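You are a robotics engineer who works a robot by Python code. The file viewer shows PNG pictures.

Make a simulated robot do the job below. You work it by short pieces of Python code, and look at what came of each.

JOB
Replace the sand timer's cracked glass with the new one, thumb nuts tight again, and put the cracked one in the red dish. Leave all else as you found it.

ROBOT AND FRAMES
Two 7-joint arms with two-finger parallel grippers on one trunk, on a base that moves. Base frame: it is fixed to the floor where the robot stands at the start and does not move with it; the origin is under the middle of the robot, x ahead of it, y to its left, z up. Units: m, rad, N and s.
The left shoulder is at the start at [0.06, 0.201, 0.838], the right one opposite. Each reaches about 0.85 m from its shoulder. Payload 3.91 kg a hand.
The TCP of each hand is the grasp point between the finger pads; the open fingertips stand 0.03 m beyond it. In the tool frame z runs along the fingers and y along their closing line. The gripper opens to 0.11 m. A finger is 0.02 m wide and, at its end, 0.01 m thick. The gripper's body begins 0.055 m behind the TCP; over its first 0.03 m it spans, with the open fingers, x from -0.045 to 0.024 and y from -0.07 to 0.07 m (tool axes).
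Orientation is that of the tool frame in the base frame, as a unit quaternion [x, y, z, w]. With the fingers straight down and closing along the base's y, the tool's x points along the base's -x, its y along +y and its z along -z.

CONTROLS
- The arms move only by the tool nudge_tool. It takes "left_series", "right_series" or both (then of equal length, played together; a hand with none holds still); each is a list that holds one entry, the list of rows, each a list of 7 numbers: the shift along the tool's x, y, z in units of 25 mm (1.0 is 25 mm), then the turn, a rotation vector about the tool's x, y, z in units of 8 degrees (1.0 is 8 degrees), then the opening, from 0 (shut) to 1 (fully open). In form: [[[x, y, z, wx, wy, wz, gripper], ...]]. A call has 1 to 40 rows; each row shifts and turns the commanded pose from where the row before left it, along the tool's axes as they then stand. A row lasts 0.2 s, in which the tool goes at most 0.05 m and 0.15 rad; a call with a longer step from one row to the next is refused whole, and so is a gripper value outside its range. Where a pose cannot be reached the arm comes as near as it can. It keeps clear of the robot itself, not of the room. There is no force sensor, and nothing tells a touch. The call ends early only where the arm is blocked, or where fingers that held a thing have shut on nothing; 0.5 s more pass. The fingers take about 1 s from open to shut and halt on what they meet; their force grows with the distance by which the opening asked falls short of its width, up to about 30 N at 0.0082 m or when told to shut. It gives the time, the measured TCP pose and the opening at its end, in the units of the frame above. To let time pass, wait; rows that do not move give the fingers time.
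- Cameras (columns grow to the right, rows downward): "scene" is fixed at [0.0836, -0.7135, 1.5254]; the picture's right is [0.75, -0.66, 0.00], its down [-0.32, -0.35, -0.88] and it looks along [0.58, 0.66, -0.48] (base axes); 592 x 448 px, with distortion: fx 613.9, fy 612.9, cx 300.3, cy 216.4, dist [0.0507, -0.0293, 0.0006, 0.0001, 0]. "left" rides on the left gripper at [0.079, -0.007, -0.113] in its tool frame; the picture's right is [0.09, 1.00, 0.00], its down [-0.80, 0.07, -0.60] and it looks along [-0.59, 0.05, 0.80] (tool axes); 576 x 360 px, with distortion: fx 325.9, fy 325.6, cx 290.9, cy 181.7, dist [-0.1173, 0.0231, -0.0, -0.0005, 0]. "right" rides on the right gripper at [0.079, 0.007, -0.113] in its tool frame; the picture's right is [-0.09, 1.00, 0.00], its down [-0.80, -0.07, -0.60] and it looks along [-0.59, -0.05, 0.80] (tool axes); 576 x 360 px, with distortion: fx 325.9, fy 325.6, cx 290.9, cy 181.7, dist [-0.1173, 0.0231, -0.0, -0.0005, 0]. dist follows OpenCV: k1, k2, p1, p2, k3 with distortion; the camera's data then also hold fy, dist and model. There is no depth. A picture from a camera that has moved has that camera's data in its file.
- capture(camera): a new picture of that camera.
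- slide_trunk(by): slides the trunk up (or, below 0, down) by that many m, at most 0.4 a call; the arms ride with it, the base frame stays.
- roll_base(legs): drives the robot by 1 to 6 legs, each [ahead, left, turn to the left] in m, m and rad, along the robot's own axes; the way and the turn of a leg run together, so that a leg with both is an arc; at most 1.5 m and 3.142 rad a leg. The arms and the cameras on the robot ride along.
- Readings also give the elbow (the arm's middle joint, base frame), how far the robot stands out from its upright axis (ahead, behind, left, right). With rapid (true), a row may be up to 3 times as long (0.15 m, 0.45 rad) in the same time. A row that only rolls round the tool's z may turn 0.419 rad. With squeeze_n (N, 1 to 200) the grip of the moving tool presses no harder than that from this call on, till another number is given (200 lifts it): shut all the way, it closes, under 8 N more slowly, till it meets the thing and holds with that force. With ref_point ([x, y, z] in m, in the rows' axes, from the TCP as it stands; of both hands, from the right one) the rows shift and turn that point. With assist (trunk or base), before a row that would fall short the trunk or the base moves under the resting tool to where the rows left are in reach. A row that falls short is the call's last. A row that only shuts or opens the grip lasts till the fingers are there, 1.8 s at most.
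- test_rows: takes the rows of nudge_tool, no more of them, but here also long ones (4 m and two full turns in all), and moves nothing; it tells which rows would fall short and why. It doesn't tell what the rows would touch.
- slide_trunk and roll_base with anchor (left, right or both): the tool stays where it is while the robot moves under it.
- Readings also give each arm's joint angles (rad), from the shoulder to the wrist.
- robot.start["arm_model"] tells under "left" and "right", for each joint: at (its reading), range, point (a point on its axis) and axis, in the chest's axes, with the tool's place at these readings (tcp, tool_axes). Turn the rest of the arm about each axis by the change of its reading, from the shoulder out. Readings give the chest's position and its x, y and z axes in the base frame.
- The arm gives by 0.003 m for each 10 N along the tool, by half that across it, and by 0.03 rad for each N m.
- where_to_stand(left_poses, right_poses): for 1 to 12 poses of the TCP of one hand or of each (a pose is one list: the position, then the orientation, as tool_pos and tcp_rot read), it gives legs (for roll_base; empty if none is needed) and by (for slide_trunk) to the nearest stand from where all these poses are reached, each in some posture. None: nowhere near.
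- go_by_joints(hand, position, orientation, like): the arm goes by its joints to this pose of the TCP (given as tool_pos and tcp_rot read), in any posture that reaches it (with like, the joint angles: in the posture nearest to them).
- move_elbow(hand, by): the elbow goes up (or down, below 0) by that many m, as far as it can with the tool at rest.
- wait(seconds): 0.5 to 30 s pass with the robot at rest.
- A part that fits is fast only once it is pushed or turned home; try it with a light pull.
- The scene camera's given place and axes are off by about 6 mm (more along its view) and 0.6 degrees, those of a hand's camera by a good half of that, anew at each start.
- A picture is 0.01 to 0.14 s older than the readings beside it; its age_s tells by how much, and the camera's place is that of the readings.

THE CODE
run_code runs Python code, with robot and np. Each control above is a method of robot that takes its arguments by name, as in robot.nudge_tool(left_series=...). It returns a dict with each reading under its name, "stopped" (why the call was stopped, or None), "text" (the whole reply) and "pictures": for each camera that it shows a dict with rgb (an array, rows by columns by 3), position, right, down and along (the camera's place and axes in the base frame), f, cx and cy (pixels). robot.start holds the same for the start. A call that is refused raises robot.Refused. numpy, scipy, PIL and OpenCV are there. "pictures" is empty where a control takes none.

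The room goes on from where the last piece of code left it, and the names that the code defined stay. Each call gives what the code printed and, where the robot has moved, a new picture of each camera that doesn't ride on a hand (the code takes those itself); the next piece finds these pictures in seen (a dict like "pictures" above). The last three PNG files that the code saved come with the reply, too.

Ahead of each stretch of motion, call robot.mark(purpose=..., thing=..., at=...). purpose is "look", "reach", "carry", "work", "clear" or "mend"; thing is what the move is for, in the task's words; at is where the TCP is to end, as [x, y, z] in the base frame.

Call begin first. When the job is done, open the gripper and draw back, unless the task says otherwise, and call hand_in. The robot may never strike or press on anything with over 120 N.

Request:
begin()

```text
The code runs in /workdir/runs/start0.
t: 0.0
left_tool_pos: [0.4719, 0.2643, 0.9814]
left_tcp_rot: [0.0, 1.0, 0.0, -0.001]
left_grip_width: 0.1098
left_joint angles: [-0.155, 0.311, -0.009, 1.171, -0.347, 1.705, 0.108]
left_elbow: [0.1619, 0.2971, 1.1464]
right_tool_pos: [0.4436, -0.0443, 1.0081]
right_tcp_rot: [0.0, 1.0, -0.001, -0.001]
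right_grip_width: 0.11
right_joint angles: [-0.735, 0.494, -0.185, 1.075, -0.211, 1.765, 0.541]
right_elbow: [0.1782, -0.1989, 1.156]
trunk travel left (down, up): [-0.282, 0.308]
robot x, y, heading: [-0.0016, 0.0014, 0.002]
stands out: [0.516, 0.287, 0.363, 0.298]
chest position: [0.0018, 0.0006, 0.838]
chest axes: [[1.0, 0.0, -0.0018], [0.0, 1.0, -0.0005], [0.0018, 0.0005, 1.0]]
at 0 s; pictures: scene
```

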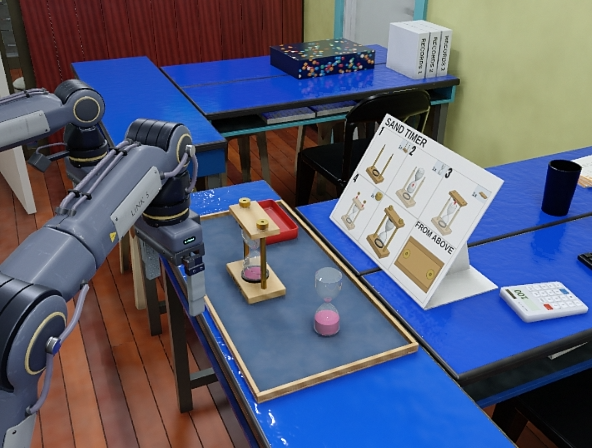

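```python
from PIL import Image
import cv2, json
print(robot.start.keys())
print(robot.start['text'])
print(robot.start['arm_model'])
def save(p,name,scale=1,crop=None):
    im=Image.fromarray(np.asarray(p['rgb']).astype(np.uint8))
    if crop: im=im.crop(crop)
    if scale!=1: im=im.resize((int(im.width*scale),int(im.height*scale)),Image.LANCZOS)
    im.save(name)
S0=robot.capture(camera='scene')['pictures']['scene']
L0=robot.capture(camera='left')['pictures']['left']
R0=robot.capture(camera='right')['pictures']['right']
print({k:v for k,v in S0.items() if k!='rgb'})
print({k:v for k,v in R0.items() if k!='rgb'})
save(S0,'s.png',4,(190,100,510,420)); save(L0,'l.png',2); save(R0,'r.png',2)
```

```text
dict_keys(['stopped', 'text', 't', 'left_tool_pos', 'left_tcp_rot', 'left_grip_width', 'left_joint angles', 'left_elbow', 'right_tool_pos', 'right_tcp_rot', 'right_grip_width', 'right_joint angles', 'right_elbow', 'trunk travel left (down, up)', 'robot x, y, heading', 'stands out', 'chest position', 'chest axes', 'pictures', 'arm_model'])
t: 0.0
left_tool_pos: [0.4719, 0.2643, 0.9814]
left_tcp_rot: [0.0, 1.0, 0.0, -0.001]
left_grip_width: 0.1098
left_joint angles: [-0.155, 0.311, -0.009, 1.171, -0.347, 1.705, 0.108]
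left_elbow: [0.1619, 0.2971, 1.1464]
right_tool_pos: [0.4436, -0.0443, 1.0081]
right_tcp_rot: [0.0, 1.0, -0.001, -0.001]
right_grip_width: 0.11
right_joint angles: [-0.735, 0.494, -0.185, 1.075, -0.211, 1.765, 0.541]
right_elbow: [0.1782, -0.1989, 1.156]
trunk travel left (down, up): [-0.282, 0.308]
robot x, y, heading: [-0.0016, 0.0014, 0.002]
stands out: [0.516, 0.287, 0.363, 0.298]
chest position: [0.0018, 0.0006, 0.838]
chest axes: [[1.0, 0.0, -0.0018], [0.0, 1.0, -0.0005], [0.0018, 0.0005, 1.0]]
{'left': {'at': [-0.15586, 0.31015, -0.00942, 1.17112, -0.34662, 1.70431, 0.10769], 'range': [[-2.25147, 2.25147], [-1.46608, 2.05949], [-2.56563, 2.56563], [0.03491, 2.6529], [-2.86234, 2.86234], [-2.00713, 2.00713], [-3.00197, 3.00197]], 'point': [[0.0588, 0.1459, -0.1508], [0.0585, 0.201, 0.0004], [0.0889, 0.2295, 0.0929], [0.1599, 0.2961, 0.3085], [0.2582, 0.2855, 0.3221], [0.4672, 0.2629, 0.3509], [0.4674, 0.2629, 0.2809]], 'axis': [[-0.0017, 0.3424, 0.9396], [0.1558, 0.9282, -0.338], [-0.2999, -0.2816, -0.9115], [0.1468, 0.9304, -0.3357], [-0.985, 0.1065, -0.1357], [0.1073, 0.9942, 0.0009], [-0.0026, -0.0006, 1.0]], 'slides': [False, False, False, False, False, False, False], 'tcp': [0.4678, 0.263, 0.1459], 'tool_axes': [[-1.0, -0.0001, -0.0026], [-0.0001, 1.0, 0.0006], [0.0026, 0.0006, -1.0]]}, 'right': {'at': [-0.73531, 0.49463, -0.18553, 1.07582, -0.21084, 1.764, 0.54192], 'range': [[-2.25147, 2.25147], [-1.46608, 2.05949], [-2.56563, 2.56563], [0.03491, 2.6529], [-2.86234, 2.86234], [-2.00713, 2.00713], [-3.00197, 3.00197]], 'point': [[0.0588, -0.1466, -0.1509], [0.0585, -0.2019, 0.0002], [0.094, -0.2022, 0.0952], [0.177, -0.2029, 0.3168], [0.2609, -0.1524, 0.3362], [0.4392, -0.0451, 0.3774], [0.4393, -0.045, 0.3074]], 'axis': [[0.0017, 0.3434, -0.9392], [-0.6712,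 0.6966, 0.2535], [0.3505, -0.0031, 0.9366], [-0.5392, 0.817, 0.2045], [0.8404, 0.506, 0.1944], [-0.5157, 0.8568, -0.0007], [0.0025, 0.0007, -1.0]], 'slides': [False, False, False, False, False, False, False], 'tcp': [0.4397, -0.0449, 0.1724], 'tool_axes': [[-1.0, 0.0, -0.0025], [0.0, 1.0, 0.0007], [0.0025, 0.0007, -1.0]]}}
{'position': array([ 0.0836, -0.7135,  1.5254]), 'right': array([ 0.7473, -0.6645,  0.    ]), 'down': array([-0.3157, -0.355 , -0.8799]), 'along': array([ 0.5848,  0.6575, -0.4751]), 'f': 613.9, 'cx': 300.3, 'cy': 216.4, 'fy': 612.9, 'dist': array([ 0.0507, -0.0293,  0.0006,  0.0001,  0.    ]), 'model': 'radial', 'age_s': 0.036}
{'position': array([ 0.3645, -0.0358,  1.1215]), 'right': array([8.800e-02, 9.961e-01, 4.000e-04]), 'down': array([ 0.801 , -0.071 ,  0.5944]), 'along': array([ 0.5921, -0.0521, -0.8042]), 'f': 325.9, 'cx': 290.9, 'cy': 181.7, 'fy': 325.6, 'dist': array([-0.1173,  0.0231, -0.    , -0.0005,  0.    ]), 'model': 'radial', 'age_s': 0.051}
at 0 s; pictures: s.png, l.png, r.png
```

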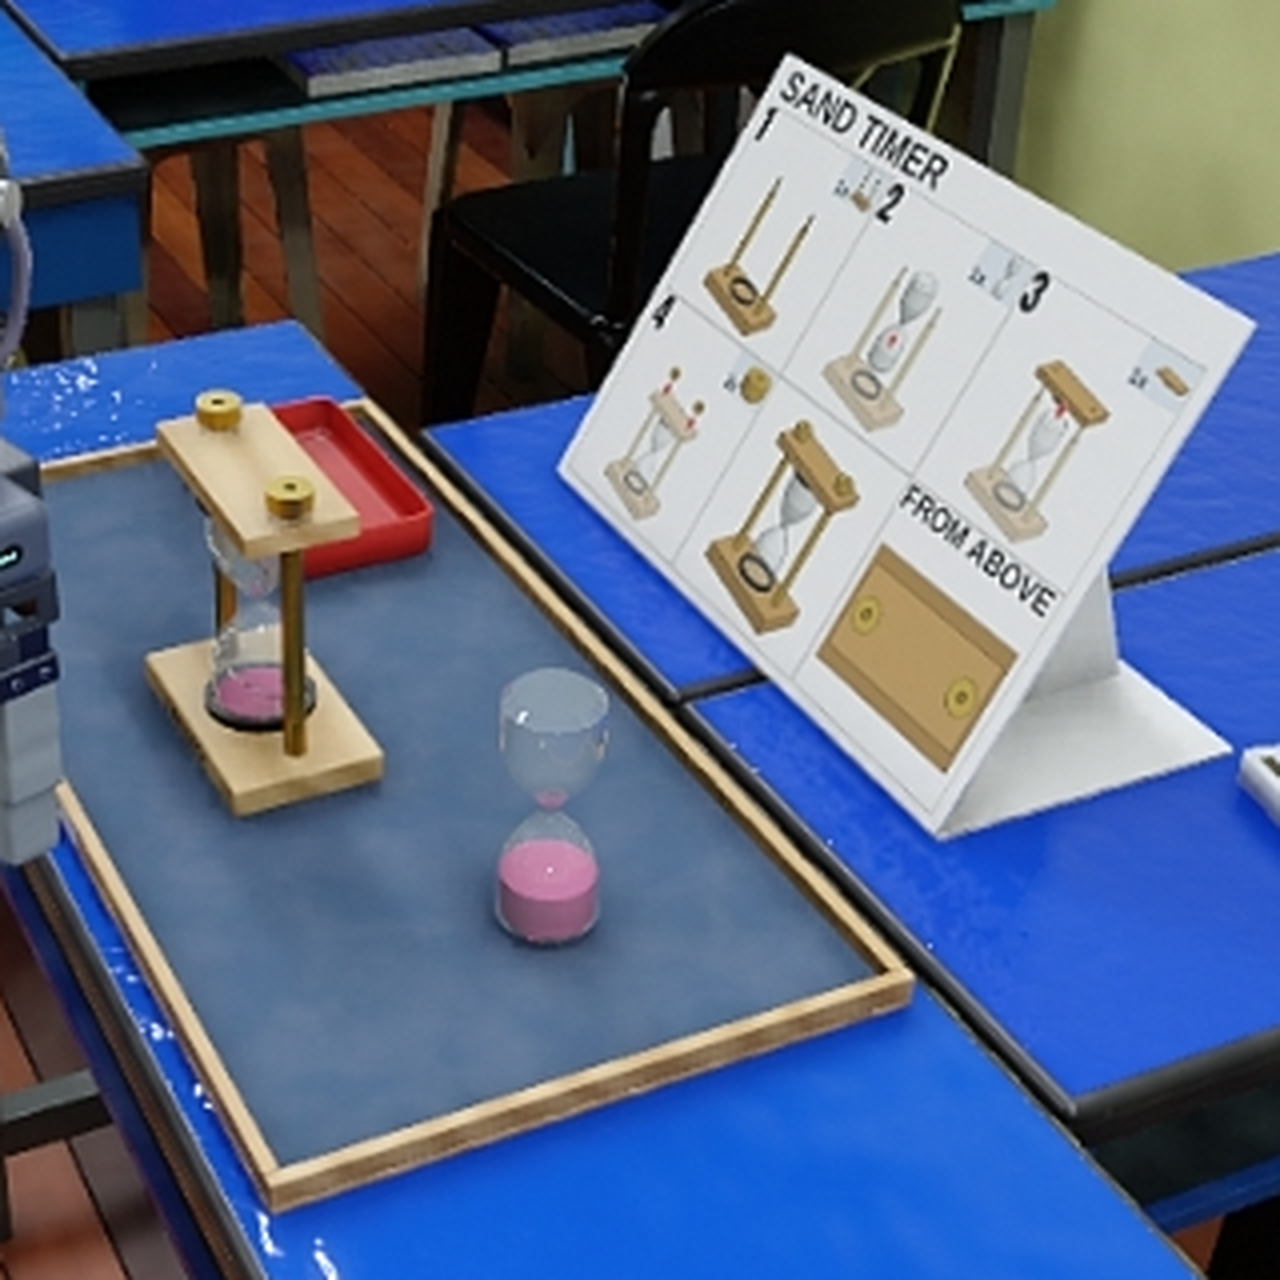

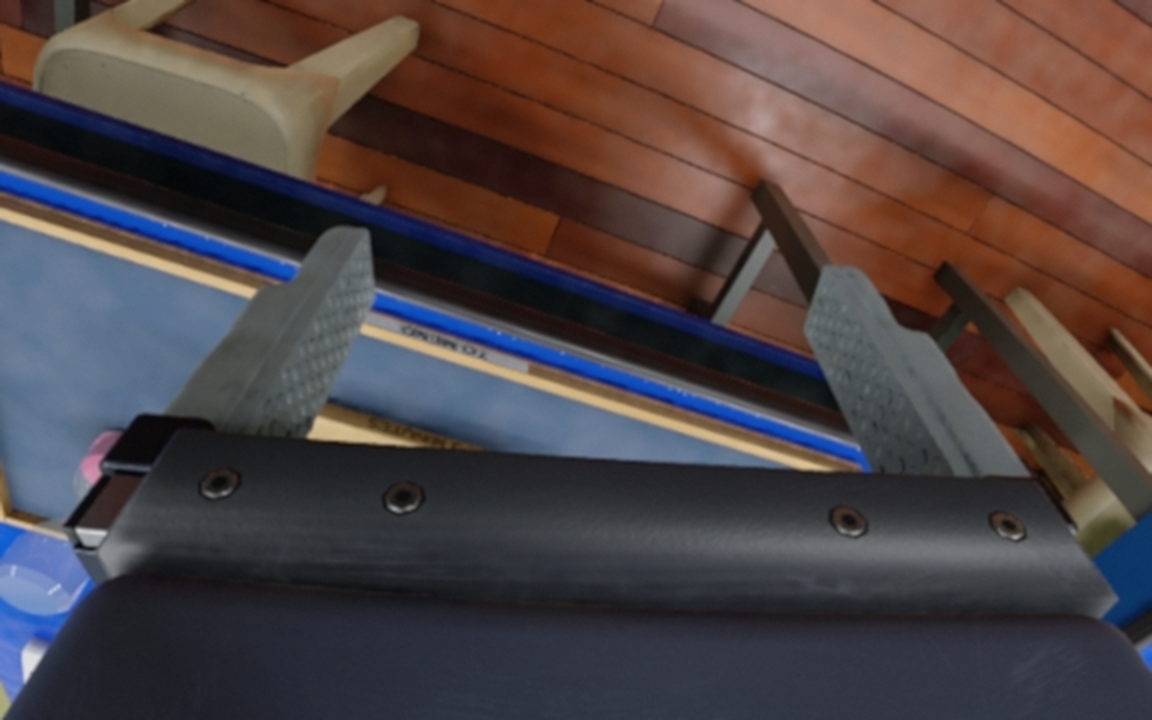

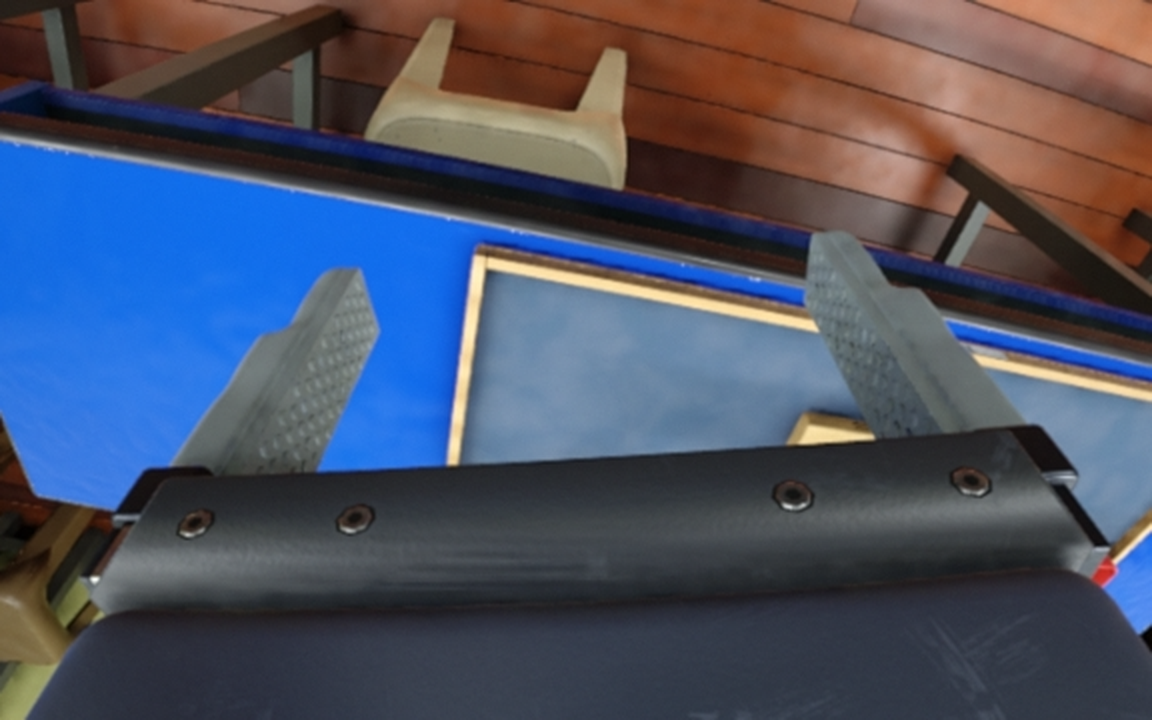

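```python
from scipy.spatial.transform import Rotation as Rot
from scipy.optimize import least_squares
def Kof(p): return np.array([[p['f'],0,p['cx']],[0,p.get('fy',p['f']),p['cy']],[0,0,1]])
def Rof(p): return np.array([p['right'],p['down'],p['along']],float)
def ray(p,uv):
    x=cv2.undistortPointsIter(np.array(uv,float).reshape(1,1,2),Kof(p),np.array(p['dist'],float),None,None,(3,50,1e-9)).ravel()
    d=Rof(p).T@np.array([x[0],x[1],1]); return np.array(p['position'],float),d/np.linalg.norm(d)
def proj(p,X):
    X=np.atleast_2d(X).astype(float); c=(X-p['position'])@Rof(p).T
    return cv2.projectPoints(c,np.zeros(3),np.zeros(3),Kof(p),np.array(p['dist'],float))[0].reshape(-1,2)
def onz(p,uv,z):
    o,d=ray(p,uv); return o+d*(z-o[2])/d[2]
def tri(*obs):
    A=np.zeros((3,3));b=np.zeros(3)
    for p,uv in obs:
        o,d=ray(p,uv);M=np.eye(3)-np.outer(d,d);A+=M;b+=M@o
    X=np.linalg.solve(A,b)
    return X,[np.round(proj(p,X)[0]-uv,1) for p,uv in obs]
np.set_printoptions(precision=4,suppress=True)
def sc(u,v,x0=190,y0=100,s=4): return (x0+(u+.5)/s-.5,y0+(v+.5)/s-.5)
print('tray corner',tri((S0,sc(270,1186)),(R0,sc(478,250,0,0,2))))
print('base corner',tri((S0,sc(237,795)),(R0,sc(806,424,0,0,2))))
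save(S0,'s.png',10,(215,185,305,310))
im=np.asarray(S0['rgb']).astype(np.uint8)
src=np.float32([sc(788,54),sc(1256,324),sc(938,832),sc(559,468)])
H=cv2.getPerspectiveTransform(src,np.float32([[0,0],[1400,0],[1400,1050],[0,1050]]))
Image.fromarray(cv2.warpPerspective(im,H,(1400,1050),flags=cv2.INTER_CUBIC)).save('c.png')
save(S0,'g.png',10,(295,255,365,345))
```

```text
tray corner (array([ 0.5257, -0.1093,  0.7886]), [array([-0.4,  0.5]), array([-0. ,  0.9])])
base corner (array([0.6573, 0.0847, 0.8122]), [array([-0.7,  1.5]), array([0.5, 2.4])])
at 0 s; pictures: s.png, c.png, g.png
```

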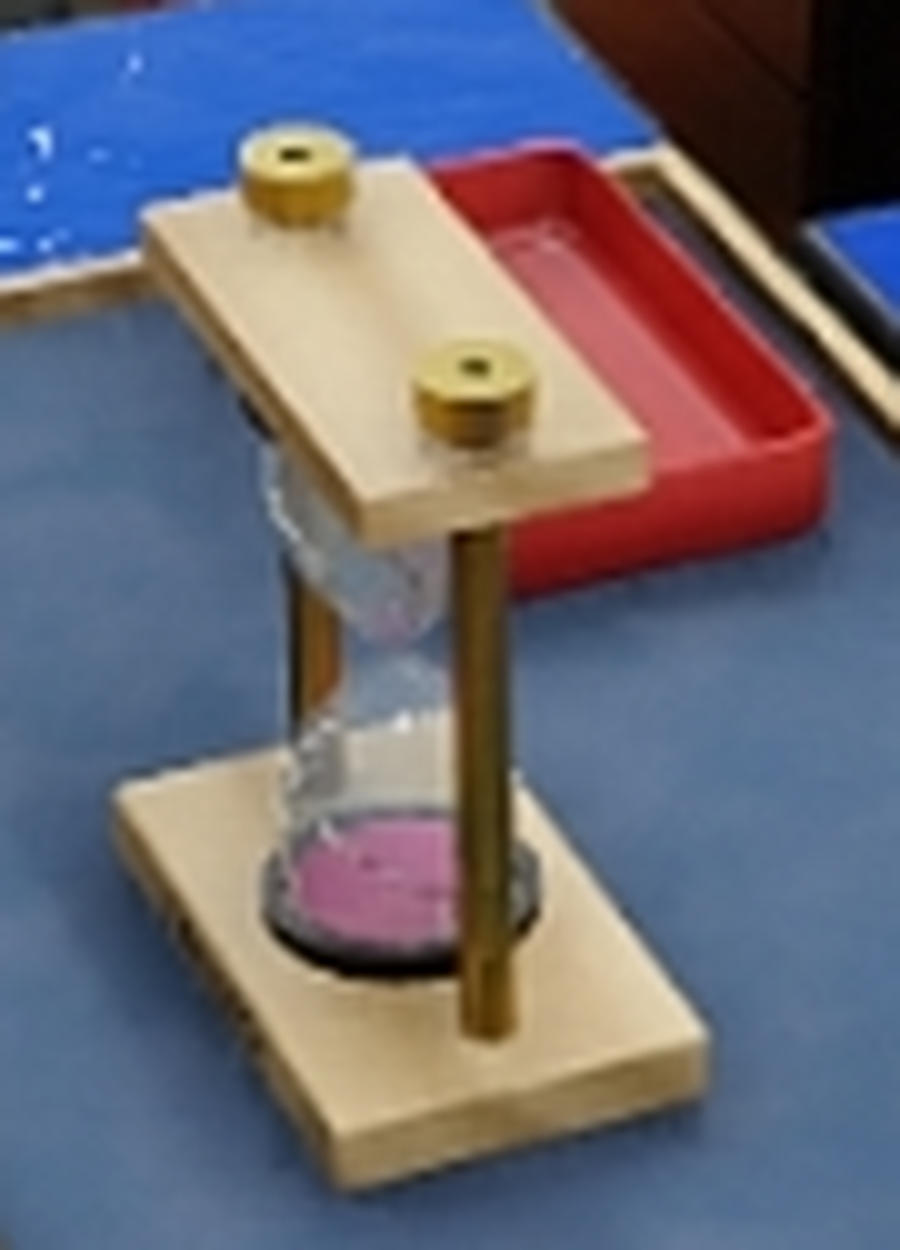

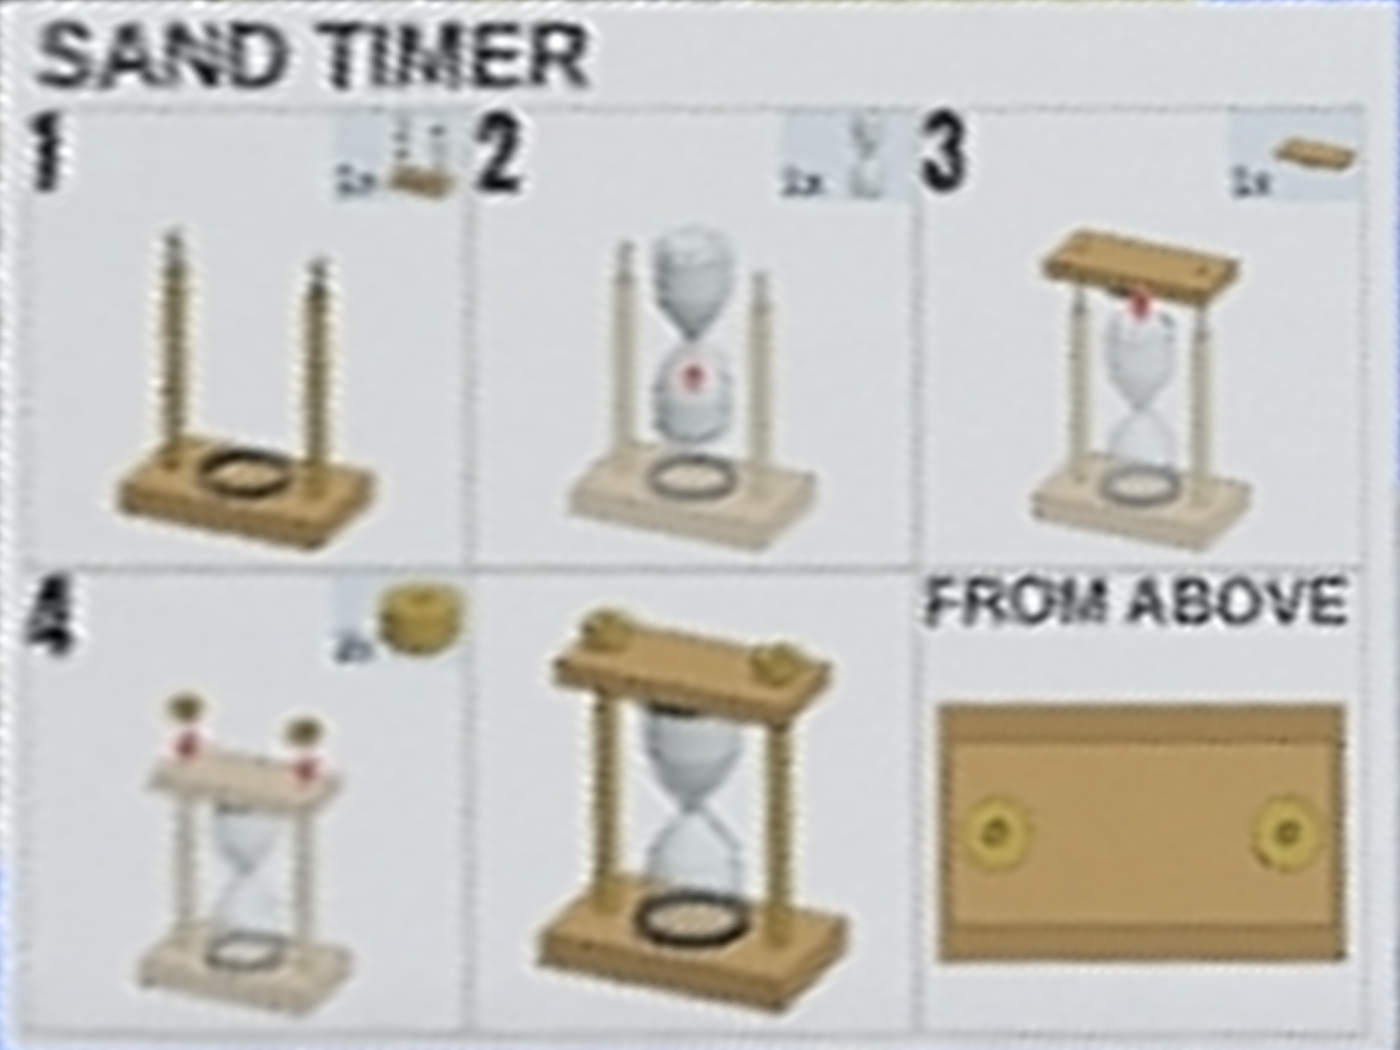

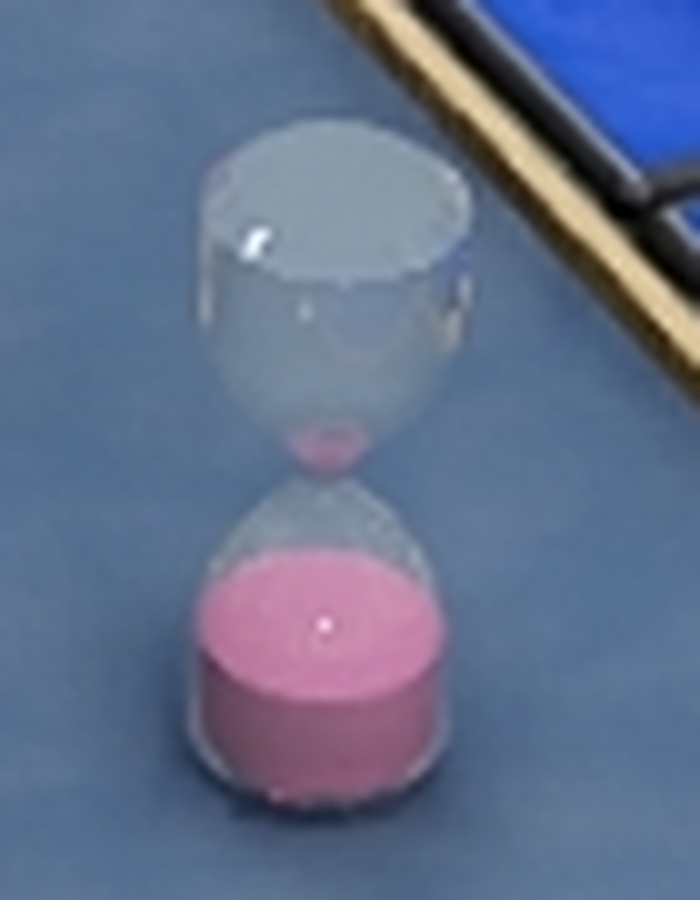

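```python
def s10(u,v): return sc(u,v,215,185,10)
def g10(u,v): return sc(u,v,295,255,10)
for zm in (0.780,0.79):
    zb=zm+0.016
    print('--- mat',zm)
    for n,uv in dict(nr=(338,1134),fr=(706,1030),nl=(113,797),post=(487,1025),ring=(402,895)).items(): print(n,onz(S0,s10(*uv),zb))
    print('bottom nr',onz(S0,s10(340,1190),zm))
    for zt in (zm+0.15,zm+0.16,zm+0.17):
        print(zt,[onz(S0,s10(*uv),zt)[:2] for uv in [(361,503),(648,436),(412,158),(141,213)]])
    for zt in (zm+0.17,zm+0.18,zm+0.19):
        print('nuts',zt,[onz(S0,s10(*uv),zt)[:2] for uv in [(474,368),(295,154)]])
    print('glass bottom',onz(S0,g10(320,730),zm),[onz(S0,g10(336,201),zm+h) for h in (.11,.12,.13)], np.linalg.norm(onz(S0,g10(200,201),zm+.12)-onz(S0,g10(472,201),zm+.12)))
    print('dish',[onz(S0,s10(*uv),zm+.025) for uv in [(570,140),(845,430),(650,470),(430,165)]],onz(S0,s10(835,520),zm))
    print('tray',[onz(S0,sc(*uv),zm+.01) for uv in [(270,1186),(912,972),(362,398),(40,466)]])
save(L0,'l.png',5,(130,130,330,250)); save(R0,'r.png',5,(370,130,576,250))
```

```text
--- mat 0.78
nr [0.6746 0.1077 0.796 ]
fr [0.7531 0.0861 0.796 ]
nl [0.7137 0.2394 0.796 ]
post [0.7206 0.1175 0.796 ]
ring [0.7371 0.1671 0.796 ]
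bottom nr [0.6763 0.1102 0.78  ]
0.93 [array([0.6948, 0.1181]), array([0.7532, 0.1014]), array([0.7933, 0.2282]), array([0.7348, 0.2459])]
0.9400000000000001 [array([0.6845, 0.1041]), array([0.7419, 0.0878]), array([0.7814, 0.2124]), array([0.7239, 0.2297])]
0.9500000000000001 [array([0.6743, 0.0902]), array([0.7307, 0.0741]), array([0.7695, 0.1966]), array([0.7129, 0.2136])]
nuts 0.9500000000000001 [array([0.7227, 0.1172]), array([0.7525, 0.2142])]
nuts 0.96 [array([0.7116, 0.1027]), array([0.7408, 0.198 ])]
nuts 0.97 [array([0.7005, 0.0883]), array([0.7292, 0.1819])]
glass bottom [ 0.7411 -0.0497  0.78  ] [array([ 0.7532, -0.0383,  0.89  ]), array([ 0.7426, -0.0489,  0.9   ]), array([ 0.7321, -0.0595,  0.91  ])] 0.04955615021912765
dish [array([0.9795, 0.4068, 0.805 ]), array([0.9308, 0.2435, 0.805 ]), array([0.8836, 0.2597, 0.805 ]), array([0.9433, 0.4197, 0.805 ])] [0.9291 0.2452 0.78  ]
tray [array([ 0.5261, -0.1102,  0.79  ]), array([ 0.8266, -0.1994,  0.79  ]), array([1.0131, 0.4123, 0.79  ]), array([0.8002, 0.474 , 0.79  ])]
--- mat 0.79
nr [0.6665 0.0964 0.806 ]
fr [0.7439 0.0752 0.806 ]
nl [0.705  0.2263 0.806 ]
post [0.7119 0.1061 0.806 ]
ring [0.7281 0.155  0.806 ]
bottom nr [0.6683 0.0991 0.79  ]
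0.9400000000000001 [array([0.6845, 0.1041]), array([0.7419, 0.0878]), array([0.7814, 0.2124]), array([0.7239, 0.2297])]
0.9500000000000001 [array([0.6743, 0.0902]), array([0.7307, 0.0741]), array([0.7695, 0.1966]), array([0.7129, 0.2136])]
0.9600000000000001 [array([0.664 , 0.0762]), array([0.7194, 0.0604]), array([0.7575, 0.1808]), array([0.702 , 0.1975])]
nuts 0.9600000000000001 [array([0.7116, 0.1027]), array([0.7408, 0.198 ])]
nuts 0.97 [array([0.7005, 0.0883]), array([0.7292, 0.1819])]
nuts 0.98 [array([0.6894, 0.0739]), array([0.7176, 0.1658])]
glass bottom [ 0.7323 -0.0586  0.79  ] [array([ 0.7426, -0.0489,  0.9   ]), array([ 0.7321, -0.0595,  0.91  ]), array([ 0.7215, -0.0702,  0.92  ])] 0.0487637589460362
dish [array([0.9671, 0.3912, 0.815 ]), array([0.919 , 0.2302, 0.815 ]), array([0.8725, 0.2462, 0.815 ]), array([0.9314, 0.4039, 0.815 ])] [0.9177 0.2324 0.79  ]
tray [array([ 0.5201, -0.1184,  0.8   ]), array([ 0.8165, -0.2064,  0.8   ]), array([1.0004, 0.397 , 0.8   ]), array([0.7905, 0.4578, 0.8   ])]
at 0 s; pictures: l.png, r.png
```

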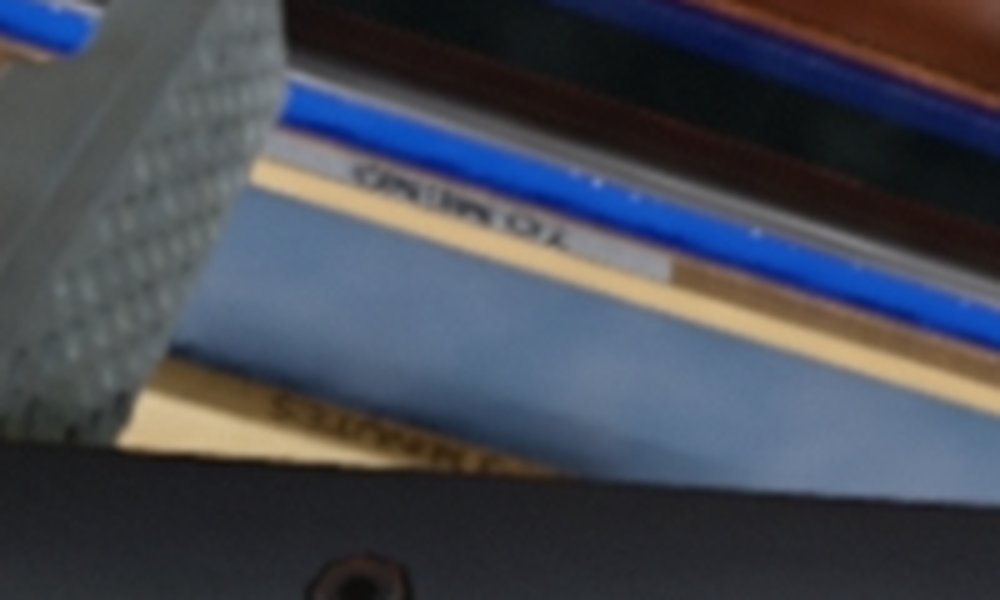

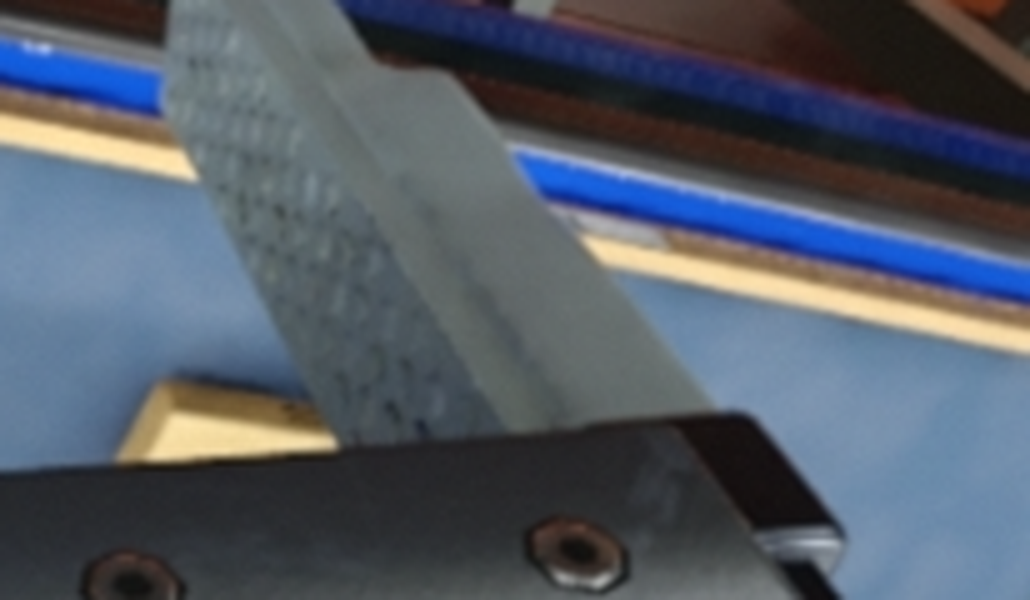

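```python
l5=lambda u,v: sc(u,v,130,130,5); r5=lambda u,v: sc(u,v,370,130,5)
print(tri((L0,l5(146,390)),(R0,r5(171,414))))
print(tri((L0,l5(146,390)),(R0,r5(171,414)),(S0,s10(338,1134))))
print(tri((R0,r5(162,381)),(S0,s10(340,1190))))
print(tri((L0,l5(668,283)),(R0,r5(663,247))))
def Rdown(yaw): return Rot.from_euler('z',yaw,degrees=True)*Rot.from_quat([0,1,0,0])
def pose(p,R): return [float(x) for x in p]+[float(x) for x in R.as_quat()]
import inspect
r=robot.where_to_stand(right_poses=[pose([.72,.117,.97],Rdown(y)) for y in (-100,-16,80)]+[pose([.742,-.05,.89],Rdown(-16)),pose([.75,.215,1.05],Rdown(-16)),pose([.65,0,.81],Rdown(-16))],left_poses=[pose([.75,.215,.97],Rdown(-16)),pose([.91,.33,.85],Rdown(-16))])
print(r['text'])
```

```text
(array([0.6986, 0.1036, 0.7642]), [array([-0. ,  0.3]), array([-0.1, -0.3])])
(array([0.6803, 0.1075, 0.7857]), [array([-4.6,  0.9]), array([8.4, 0. ]), array([2.6, 3.1])])
(array([0.6581, 0.0872, 0.7988]), [array([0.3, 1.9]), array([-0.6,  1.2])])
(array([0.6526, 0.2454, 0.7594]), [array([-0. ,  0.4]), array([-0. , -0.4])])
legs: [[0.375, 0.3, 0.0]]
by: 0.2
at 0 s; pictures: scene
```

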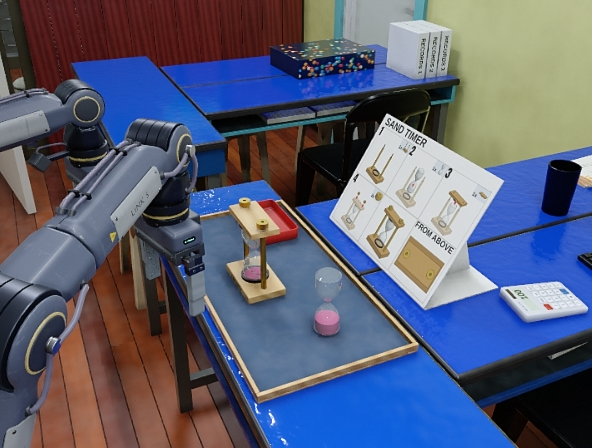

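```python
h2=lambda u,v: sc(u,v,0,0,2)
th=np.radians(-16.5); nn=np.array([np.cos(th),np.sin(th),0]); tt=np.array([-np.sin(th),np.cos(th),0])
def nt(X): return np.round([X@nn,X@tt,X[2]],3)
for n,p,uv in [('stool1',R0,(442,20)),('stool2',R0,(615,48)),('stool2L',L0,(405,18)),('leg',R0,(958,158)),('legL',L0,(765,182)),('leg2L',L0,(945,263)),('chairleg',L0,(1015,290)),('chairleg2',L0,(1113,330)),('legR',R0,(335,10))]:
    X=onz(p,h2(*uv),0); print(n,X,nt(X))
for a,b in [((615,48),(405,18)),((958,158),(765,182)),((1132,212),(945,263))]:
    X,e=tri((R0,h2(*a)),(L0,h2(*b))); print(X,nt(X),e)
for p,uv in [(R0,(20,125)),(R0,(700,245)),(L0,(20,158)),(L0,(800,420))]:
    print('edge',nt(onz(p,h2(*uv),0.75)))
for p,uv in [(R0,(100,95)),(R0,(700,208)),(L0,(20,85)),(L0,(800,355))]:
    print('shelf',nt(onz(p,h2(*uv),0.63)))
for uv in [(186,411),(156,335),(140,308),(125,272),(33,213),(0,205)]:
    print('scene floor',uv,nt(onz(S0,uv,0)))
for uv in [(72,63),(195,148),(226,141),(265,181),(148,56)]:
    print('scene table',uv,nt(onz(S0,uv,0.76)))
save(S0,'s.png',3,(0,0,400,448))
```

```text
stool1 [ 0.4961 -0.2697  0.    ] [ 0.552 -0.118  0.   ]
stool2 [ 0.565  -0.0003  0.    ] [0.542 0.16  0.   ]
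stool2L [ 0.561  -0.0021  0.    ] [0.538 0.157 0.   ]
leg [0.7881 0.6102 0.    ] [0.582 0.809 0.   ]
legL [0.7753 0.6146 0.    ] [0.569 0.81  0.   ]
leg2L [0.8951 1.0104 0.    ] [0.571 1.223 0.   ]
chairleg [0.9372 1.1875 0.    ] [0.561 1.405 0.   ]
chairleg2 [1.0072 1.4718 0.    ] [0.548 1.697 0.   ]
legR [ 0.4606 -0.437   0.    ] [ 0.566 -0.288  0.   ]
[ 0.5616 -0.0003  0.0082] [0.539 0.159 0.008] [array([-0. , -0.6]), array([-0.1,  0.7])]
[ 0.7884  0.6205 -0.0184] [ 0.58   0.819 -0.018] [array([ 0.3, -1.8]), array([-0.4,  1.8])]
[ 0.9154  1.0272 -0.0231] [ 0.586  1.245 -0.023] [array([ 0.5, -2.3]), array([-0.7,  2.2])]
edge [ 0.52  -0.245  0.75 ]
edge [0.523 0.178 0.75 ]
edge [0.523 0.097 0.75 ]
edge [0.531 0.617 0.75 ]
shelf [ 0.537 -0.272  0.63 ]
shelf [0.544 0.203 0.63 ]
shelf [0.539 0.01  0.63 ]
shelf [0.544 0.663 0.63 ]
scene floor (186, 411) [0.572 0.839 0.   ]
scene floor (156, 335) [0.575 1.264 0.   ]
scene floor (140, 308) [0.556 1.462 0.   ]
scene floor (125, 272) [0.553 1.756 0.   ]
scene floor (33, 213) [0.232 2.527 0.   ]
scene floor (0, 205) [0.081 2.699 0.   ]
scene table (72, 63) [0.552 2.501 0.76 ]
scene table (195, 148) [0.773 1.201 0.76 ]
scene table (226, 141) [0.886 1.218 0.76 ]
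scene table (265, 181) [0.885 0.865 0.76 ]
scene table (148, 56) [0.915 2.492 0.76 ]
at 0 s; pictures: s.png
```

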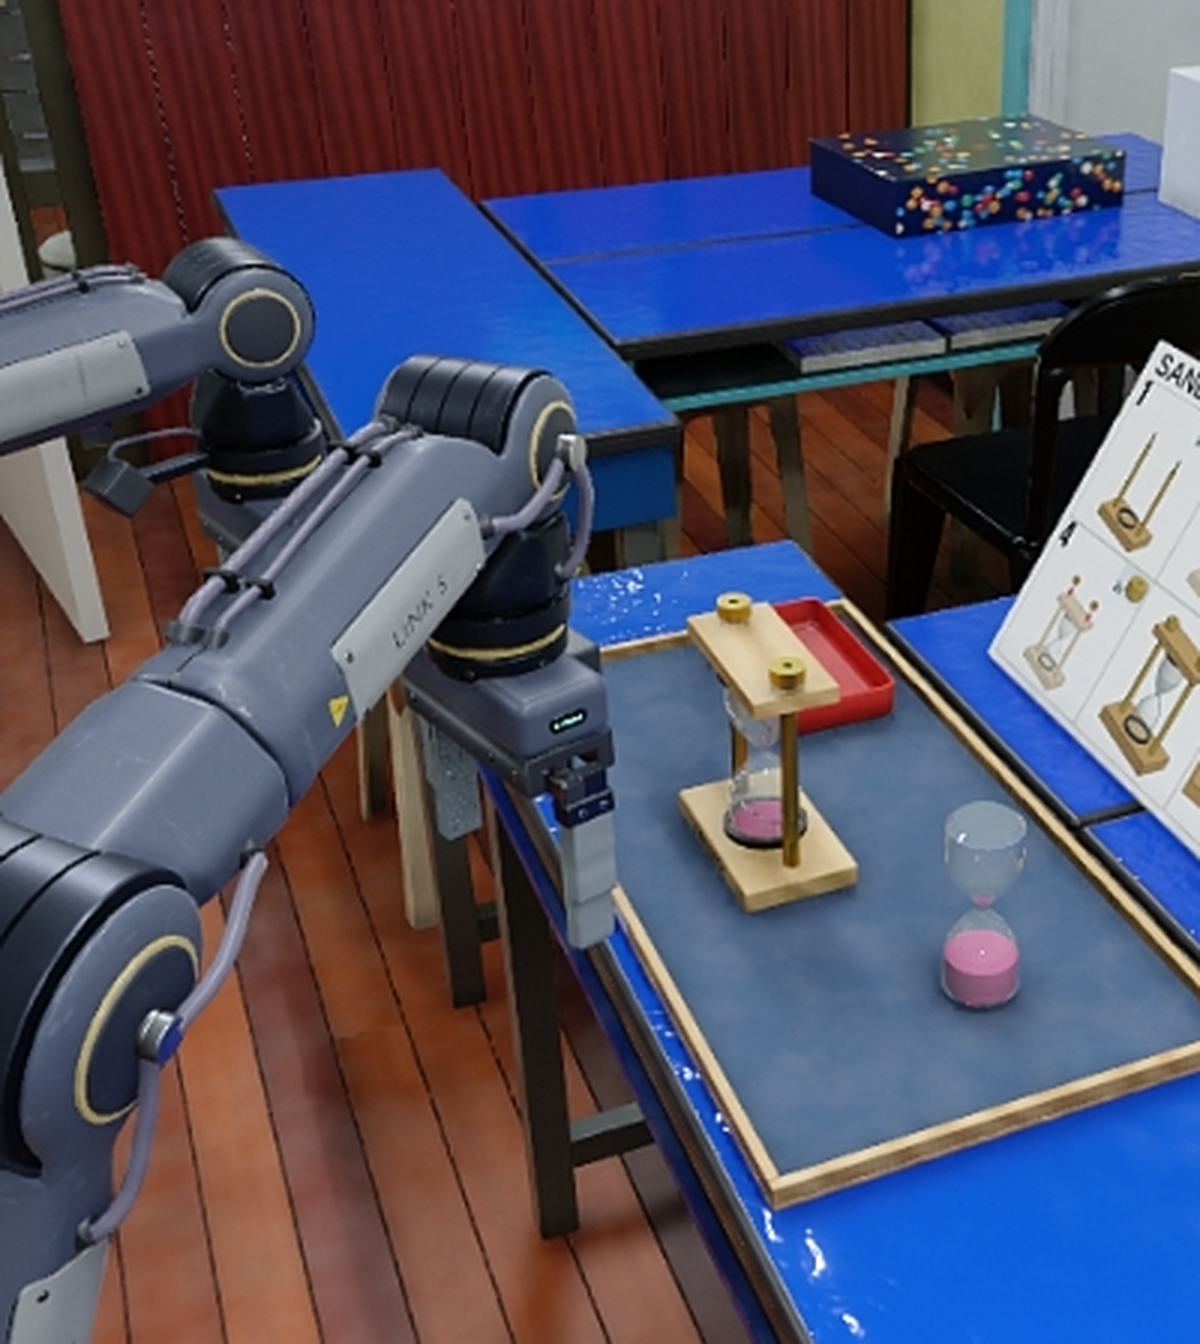

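```python
AM=robot.start['arm_model']
def fk(h,q,full=False):
    m=AM[h]; Rr=np.eye(3); t=np.zeros(3); pts=[]
    for i in range(7):
        a=np.array(m['axis'][i]); a/=np.linalg.norm(a); p=np.array(m['point'][i])
        pts.append(Rr@p+t)
        Ri=Rot.from_rotvec(a*(q[i]-m['at'][i])).as_matrix()
        t=t+Rr@(p-Ri@p); Rr=Rr@Ri
    P=Rr@np.array(m['tcp'])+t; Rt=Rr@np.array(m['tool_axes']).T
    return (P,Rt,np.array(pts)) if full else (P,Rt)
def ik(h,P,R,q0,chest,Rc):
    Pc=Rc.T@(np.array(P)-chest); Rt=Rc.T@R.as_matrix(); rg=np.array(AM[h]['range'])
    def f(q):
        p,r=fk(h,q); return np.r_[(p-Pc)*10,Rot.from_matrix(r@Rt.T).as_rotvec()*2,0.01*(q-q0)]
    s=least_squares(f,np.clip(q0,rg[:,0]+.01,rg[:,1]-.01),bounds=(rg[:,0],rg[:,1]))
    return s.x,np.linalg.norm(s.fun[:6])
W=lambda n,t,z: nn*n+tt*t+np.array([0,0,z])
def Rside(tilt,yaw=-16.5):  # pointing along -t, tilt from vertical, camera on top
    return Rdown(yaw+90)*Rot.from_euler('y',tilt,degrees=True)
print(Rside(60).as_matrix())
for (sn,st,up) in [(0.19,0.55,0.15),(0.19,0.55,0.25),(0.2,0.62,0.25)]:
    ch=W(sn,st,0.838+up); Rc=Rot.from_euler('z',th).as_matrix(); print('---',sn,st,up)
    for nme,P,R in [('nutA',W(.69,.33,.955),Rdown(-16.5)),('nutB',W(.69,.43,.955),Rdown(-16.5)),('high',W(.69,.38,1.08),Rdown(-16.5)),('new',W(.745,.17,.88),Rdown(-16.5)),('dish',W(.80,.56,.88),Rdown(-16.5)),('mat',W(.62,.2,.8),Rdown(-16.5))]:
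        q,e=ik('right',P,R,np.array(AM['right']['at']),ch,Rc); print(nme,q.round(2),round(e,3),nt(ch+Rc@fk('right',q,True)[2][3]))
    for tl in (45,60):
      for flip in (0,180):
        q,e=ik('left',W(.69,.45,.79),Rside(tl)*Rot.from_euler('z',flip,degrees=True),np.array(AM['left']['at']),ch,Rc); print('left',tl,flip,q.round(2),round(e,3),nt(ch+Rc@fk('left',q,True)[2][3]))
```

```text
[[-0.142  -0.9588 -0.246 ]
 [-0.4794  0.284  -0.8304]
 [ 0.866   0.     -0.5   ]]
--- 0.19 0.55 0.15
nutA [-0.29  0.51 -0.29  1.51 -0.23  1.17  0.14] 0.0 [0.406 0.291 1.282]
nutB [-0.45  0.6  -0.23  1.48 -0.23  1.18  0.35] 0.0 [0.419 0.331 1.279]
high [-0.45  0.47 -0.26  1.22 -0.23  1.54  0.23] 0.0 [0.387 0.308 1.294]
new [ 0.13  0.72 -0.24  1.2  -0.19  1.13 -0.23] 0.0 [0.47  0.234 1.217]
dish [-0.46  1.16 -0.16  0.8  -0.18  1.32  0.44] 0.0 [0.527 0.431 1.162]
mat [ 0.13  0.56 -0.28  1.82 -0.29  0.67 -0.14] 0.0 [0.427 0.228 1.249]
left 45 0 [-0.24  1.07  0.06  1.52  0.75  0.56  1.2 ] 0.0 [0.537 0.74  1.165]
left 45 180 [ 0.21  1.26  0.77  1.52 -0.6   0.52 -0.97] 0.0 [0.563 0.849 1.065]
left 60 0 [-0.02  1.15  0.24  1.53  0.94  0.6   0.86] 0.0 [0.557 0.792 1.121]
left 60 180 [ 0.42  1.45  0.97  1.53 -0.61  0.49 -1.17] 0.0 [0.554 0.895 0.98 ]
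--- 0.19 0.55 0.25
nutA [-0.19  0.65 -0.25  1.62 -0.26  0.9   0.15] 0.0 [0.449 0.293 1.355]
nutB [-0.38  0.74 -0.22  1.59 -0.25  0.91  0.37] 0.0 [0.46  0.341 1.352]
high [-0.39  0.52 -0.26  1.46 -0.23  1.24  0.24] 0.0 [0.404 0.308 1.386]
new [ 0.22  0.87 -0.19  1.25 -0.23  0.92 -0.2 ] 0.0 [0.501 0.22  1.273]
dish [-0.41  1.29 -0.16  0.86 -0.2   1.12  0.45] 0.0 [0.547 0.437 1.22 ]
mat [ 0.28  0.81 -0.2   1.78 -0.42  0.46 -0.04] 0.0 [0.483 0.205 1.285]
left 45 0 [-0.11  1.32  0.14  1.42  0.73  0.45  1.04] 0.0 [0.573 0.746 1.182]
left 45 180 [ 0.26  1.48  0.72  1.42 -0.71  0.44 -1.05] 0.0 [0.574 0.842 1.087]
left 60 0 [0.1  1.41 0.31 1.4  0.85 0.54 0.75] 0.0 [0.581 0.8   1.128]
left 60 180 [ 0.47  1.68  0.92  1.4  -0.66  0.49 -1.35] 0.0 [0.548 0.883 1.002]
--- 0.2 0.62 0.25
nutA [-0.06  0.59 -0.28  1.63 -0.25  0.89 -0.01] 0.0 [0.447 0.333 1.356]
nutB [-0.26  0.65 -0.25  1.67 -0.26  0.88  0.23] 0.0 [0.456 0.375 1.359]
high [-0.29  0.44 -0.31  1.5  -0.23  1.23  0.09] 0.0 [0.397 0.353 1.389]
new [ 0.35  0.88 -0.18  1.15 -0.21  0.98 -0.35] 0.0 [0.503 0.26  1.26 ]
dish [-0.32  1.16 -0.17  1.07 -0.22  1.02  0.37] 0.0 [0.552 0.464 1.249]
mat [ 0.46  0.78 -0.16  1.7  -0.38  0.51 -0.24] 0.0 [0.472 0.237 1.277]
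left 45 0 [-0.25  1.39  0.16  1.34  0.74  0.39  1.15] 0.0 [0.581 0.765 1.173]
left 45 180 [ 0.08  1.54  0.69  1.34 -0.72  0.39 -0.93] 0.0 [0.595 0.849 1.089]
left 60 0 [-0.    1.5   0.38  1.33  0.84  0.43  0.81] 0.0 [0.596 0.829 1.112]
left 60 180 [ 0.31  1.74  0.92  1.33 -0.71  0.4  -1.23] 0.0 [0.576 0.897 1.001]
at 0 s; pictures: none, as the robot has not moved
```

```python
PICS={}; ST={}
def upd(r):
    for k,v in r.items():
        if k not in('pictures',): ST[k]=v
    return r
def TP(h): return np.array(ST[h+'_tool_pos'],float),Rot.from_quat(ST[h+'_tcp_rot'])
def cap(cam,name):
    r=upd(robot.capture(camera=cam)); p=dict(r['pictures'][cam]); p['cam']=cam
    p['L']=TP('left'); p['R']=TP('right'); p['w']=(ST['left_grip_width'],ST['right_grip_width']); PICS[name]=p; return p
upd(robot.start)
for c,n in (('scene','S0'),('left','L0'),('right','R0')): cap(c,n)
robot.mark(purpose='reach',thing='sand timer',at=[float(x) for x in W(.634,.506,1.178)])
r=upd(robot.slide_trunk(by=0.17)); print(r['stopped'])
for c,n in (('scene','S1'),('left','L1'),('right','R1')): cap(c,n)
r=upd(robot.roll_base(legs=[[0.267,0.519,-0.29]])); print(r['text'])
for c,n in (('scene','S2'),('left','L2'),('right','R2')): cap(c,n)
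save(PICS['L2'],'l.png',2); save(PICS['R2'],'r.png',2)
```

```text
None
t: 6.2
left_tool_pos: [0.8625, 0.596, 1.1516]
left_tcp_rot: [0.141, 0.99, 0.0, -0.002]
left_grip_width: 0.1098
left_joint angles: [-0.159, 0.311, -0.014, 1.169, -0.344, 1.705, 0.106]
left_elbow: [0.5757, 0.7141, 1.3161]
right_tool_pos: [0.7493, 0.3072, 1.1774]
right_tcp_rot: [0.141, 0.99, -0.001, 0.0]
right_grip_width: 0.11
right_joint angles: [-0.735, 0.496, -0.185, 1.075, -0.211, 1.766, 0.543]
right_elbow: [0.4534, 0.2297, 1.3266]
trunk travel left (down, up): [-0.452, 0.138]
robot x, y, heading: [0.3383, 0.4791, -0.283]
stands out: [0.517, 0.287, 0.363, 0.298]
chest position: [0.3375, 0.4737, 1.0073]
chest axes: [[0.96, -0.2798, -0.0019], [0.2798, 0.96, -0.0007], [0.002, 0.0001, 1.0]]
at 6 s; pictures: scene, l.png, r.png
```

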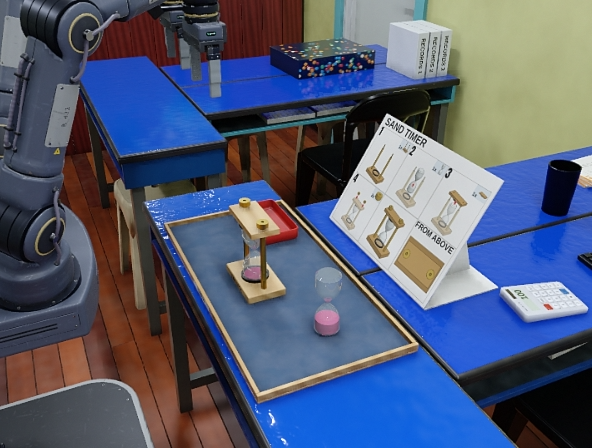

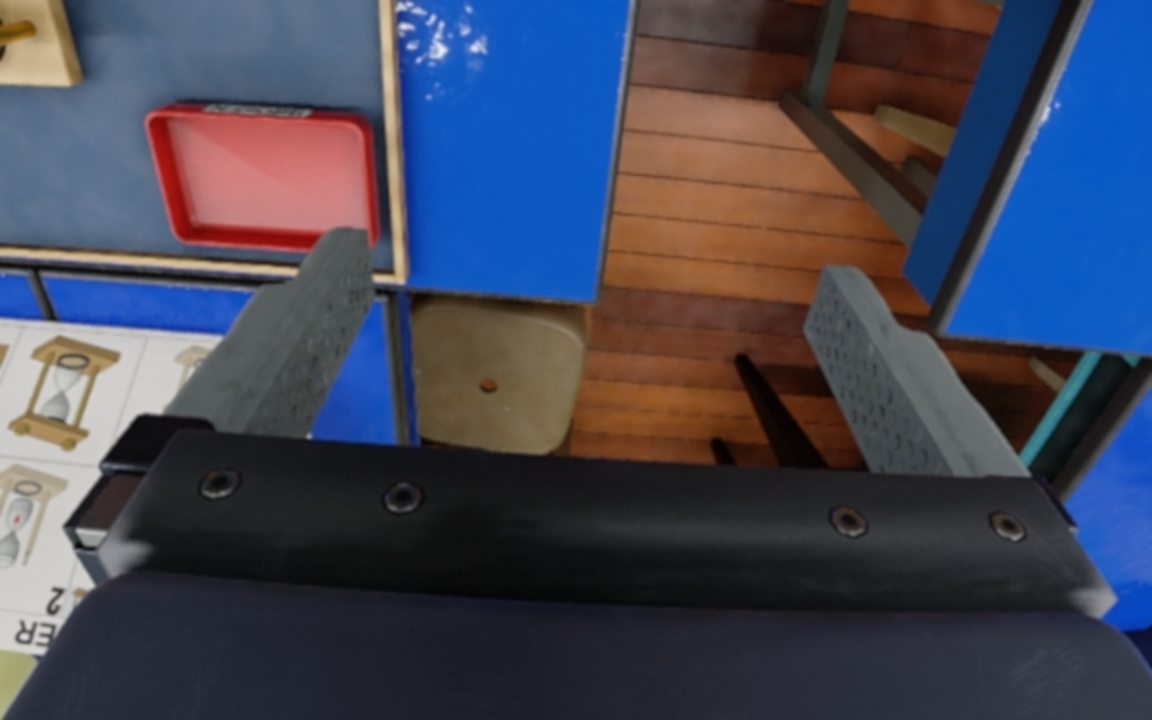

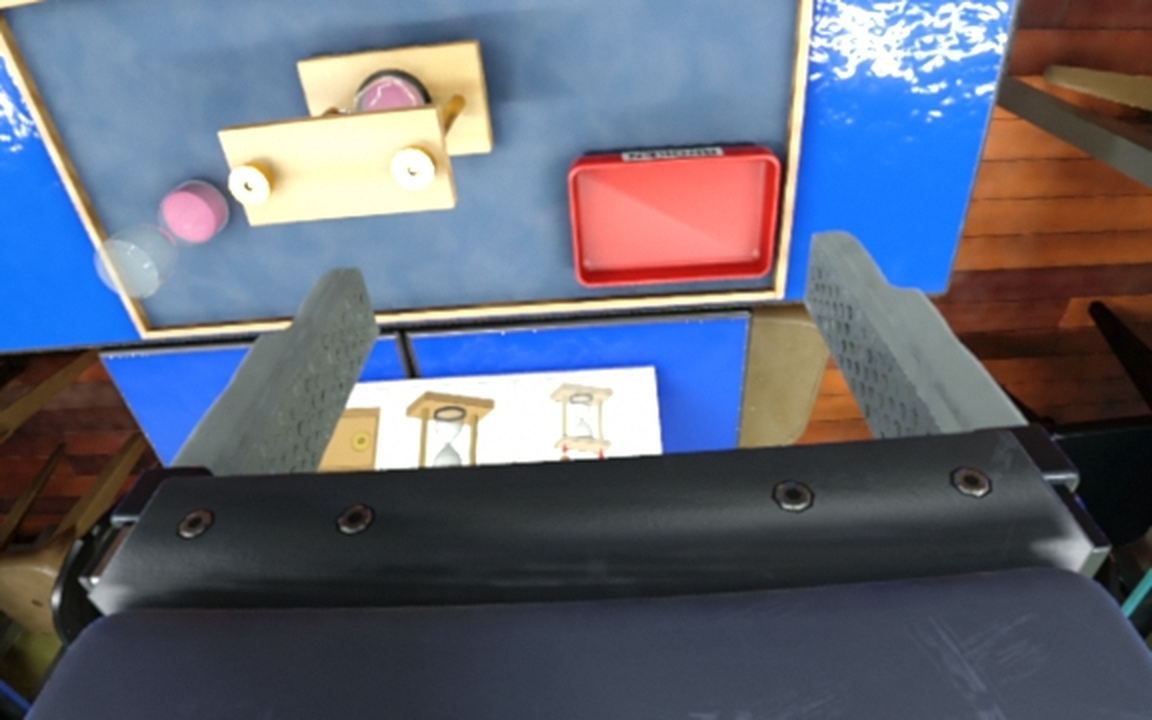

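```python
save(PICS['R2'],'r.png',6,(40,10,260,175)); save(PICS['L1'],'l.png',2); save(PICS['R1'],'r1.png',2)
```

```text
at 6 s; pictures: r.png, l.png, r1.png
```

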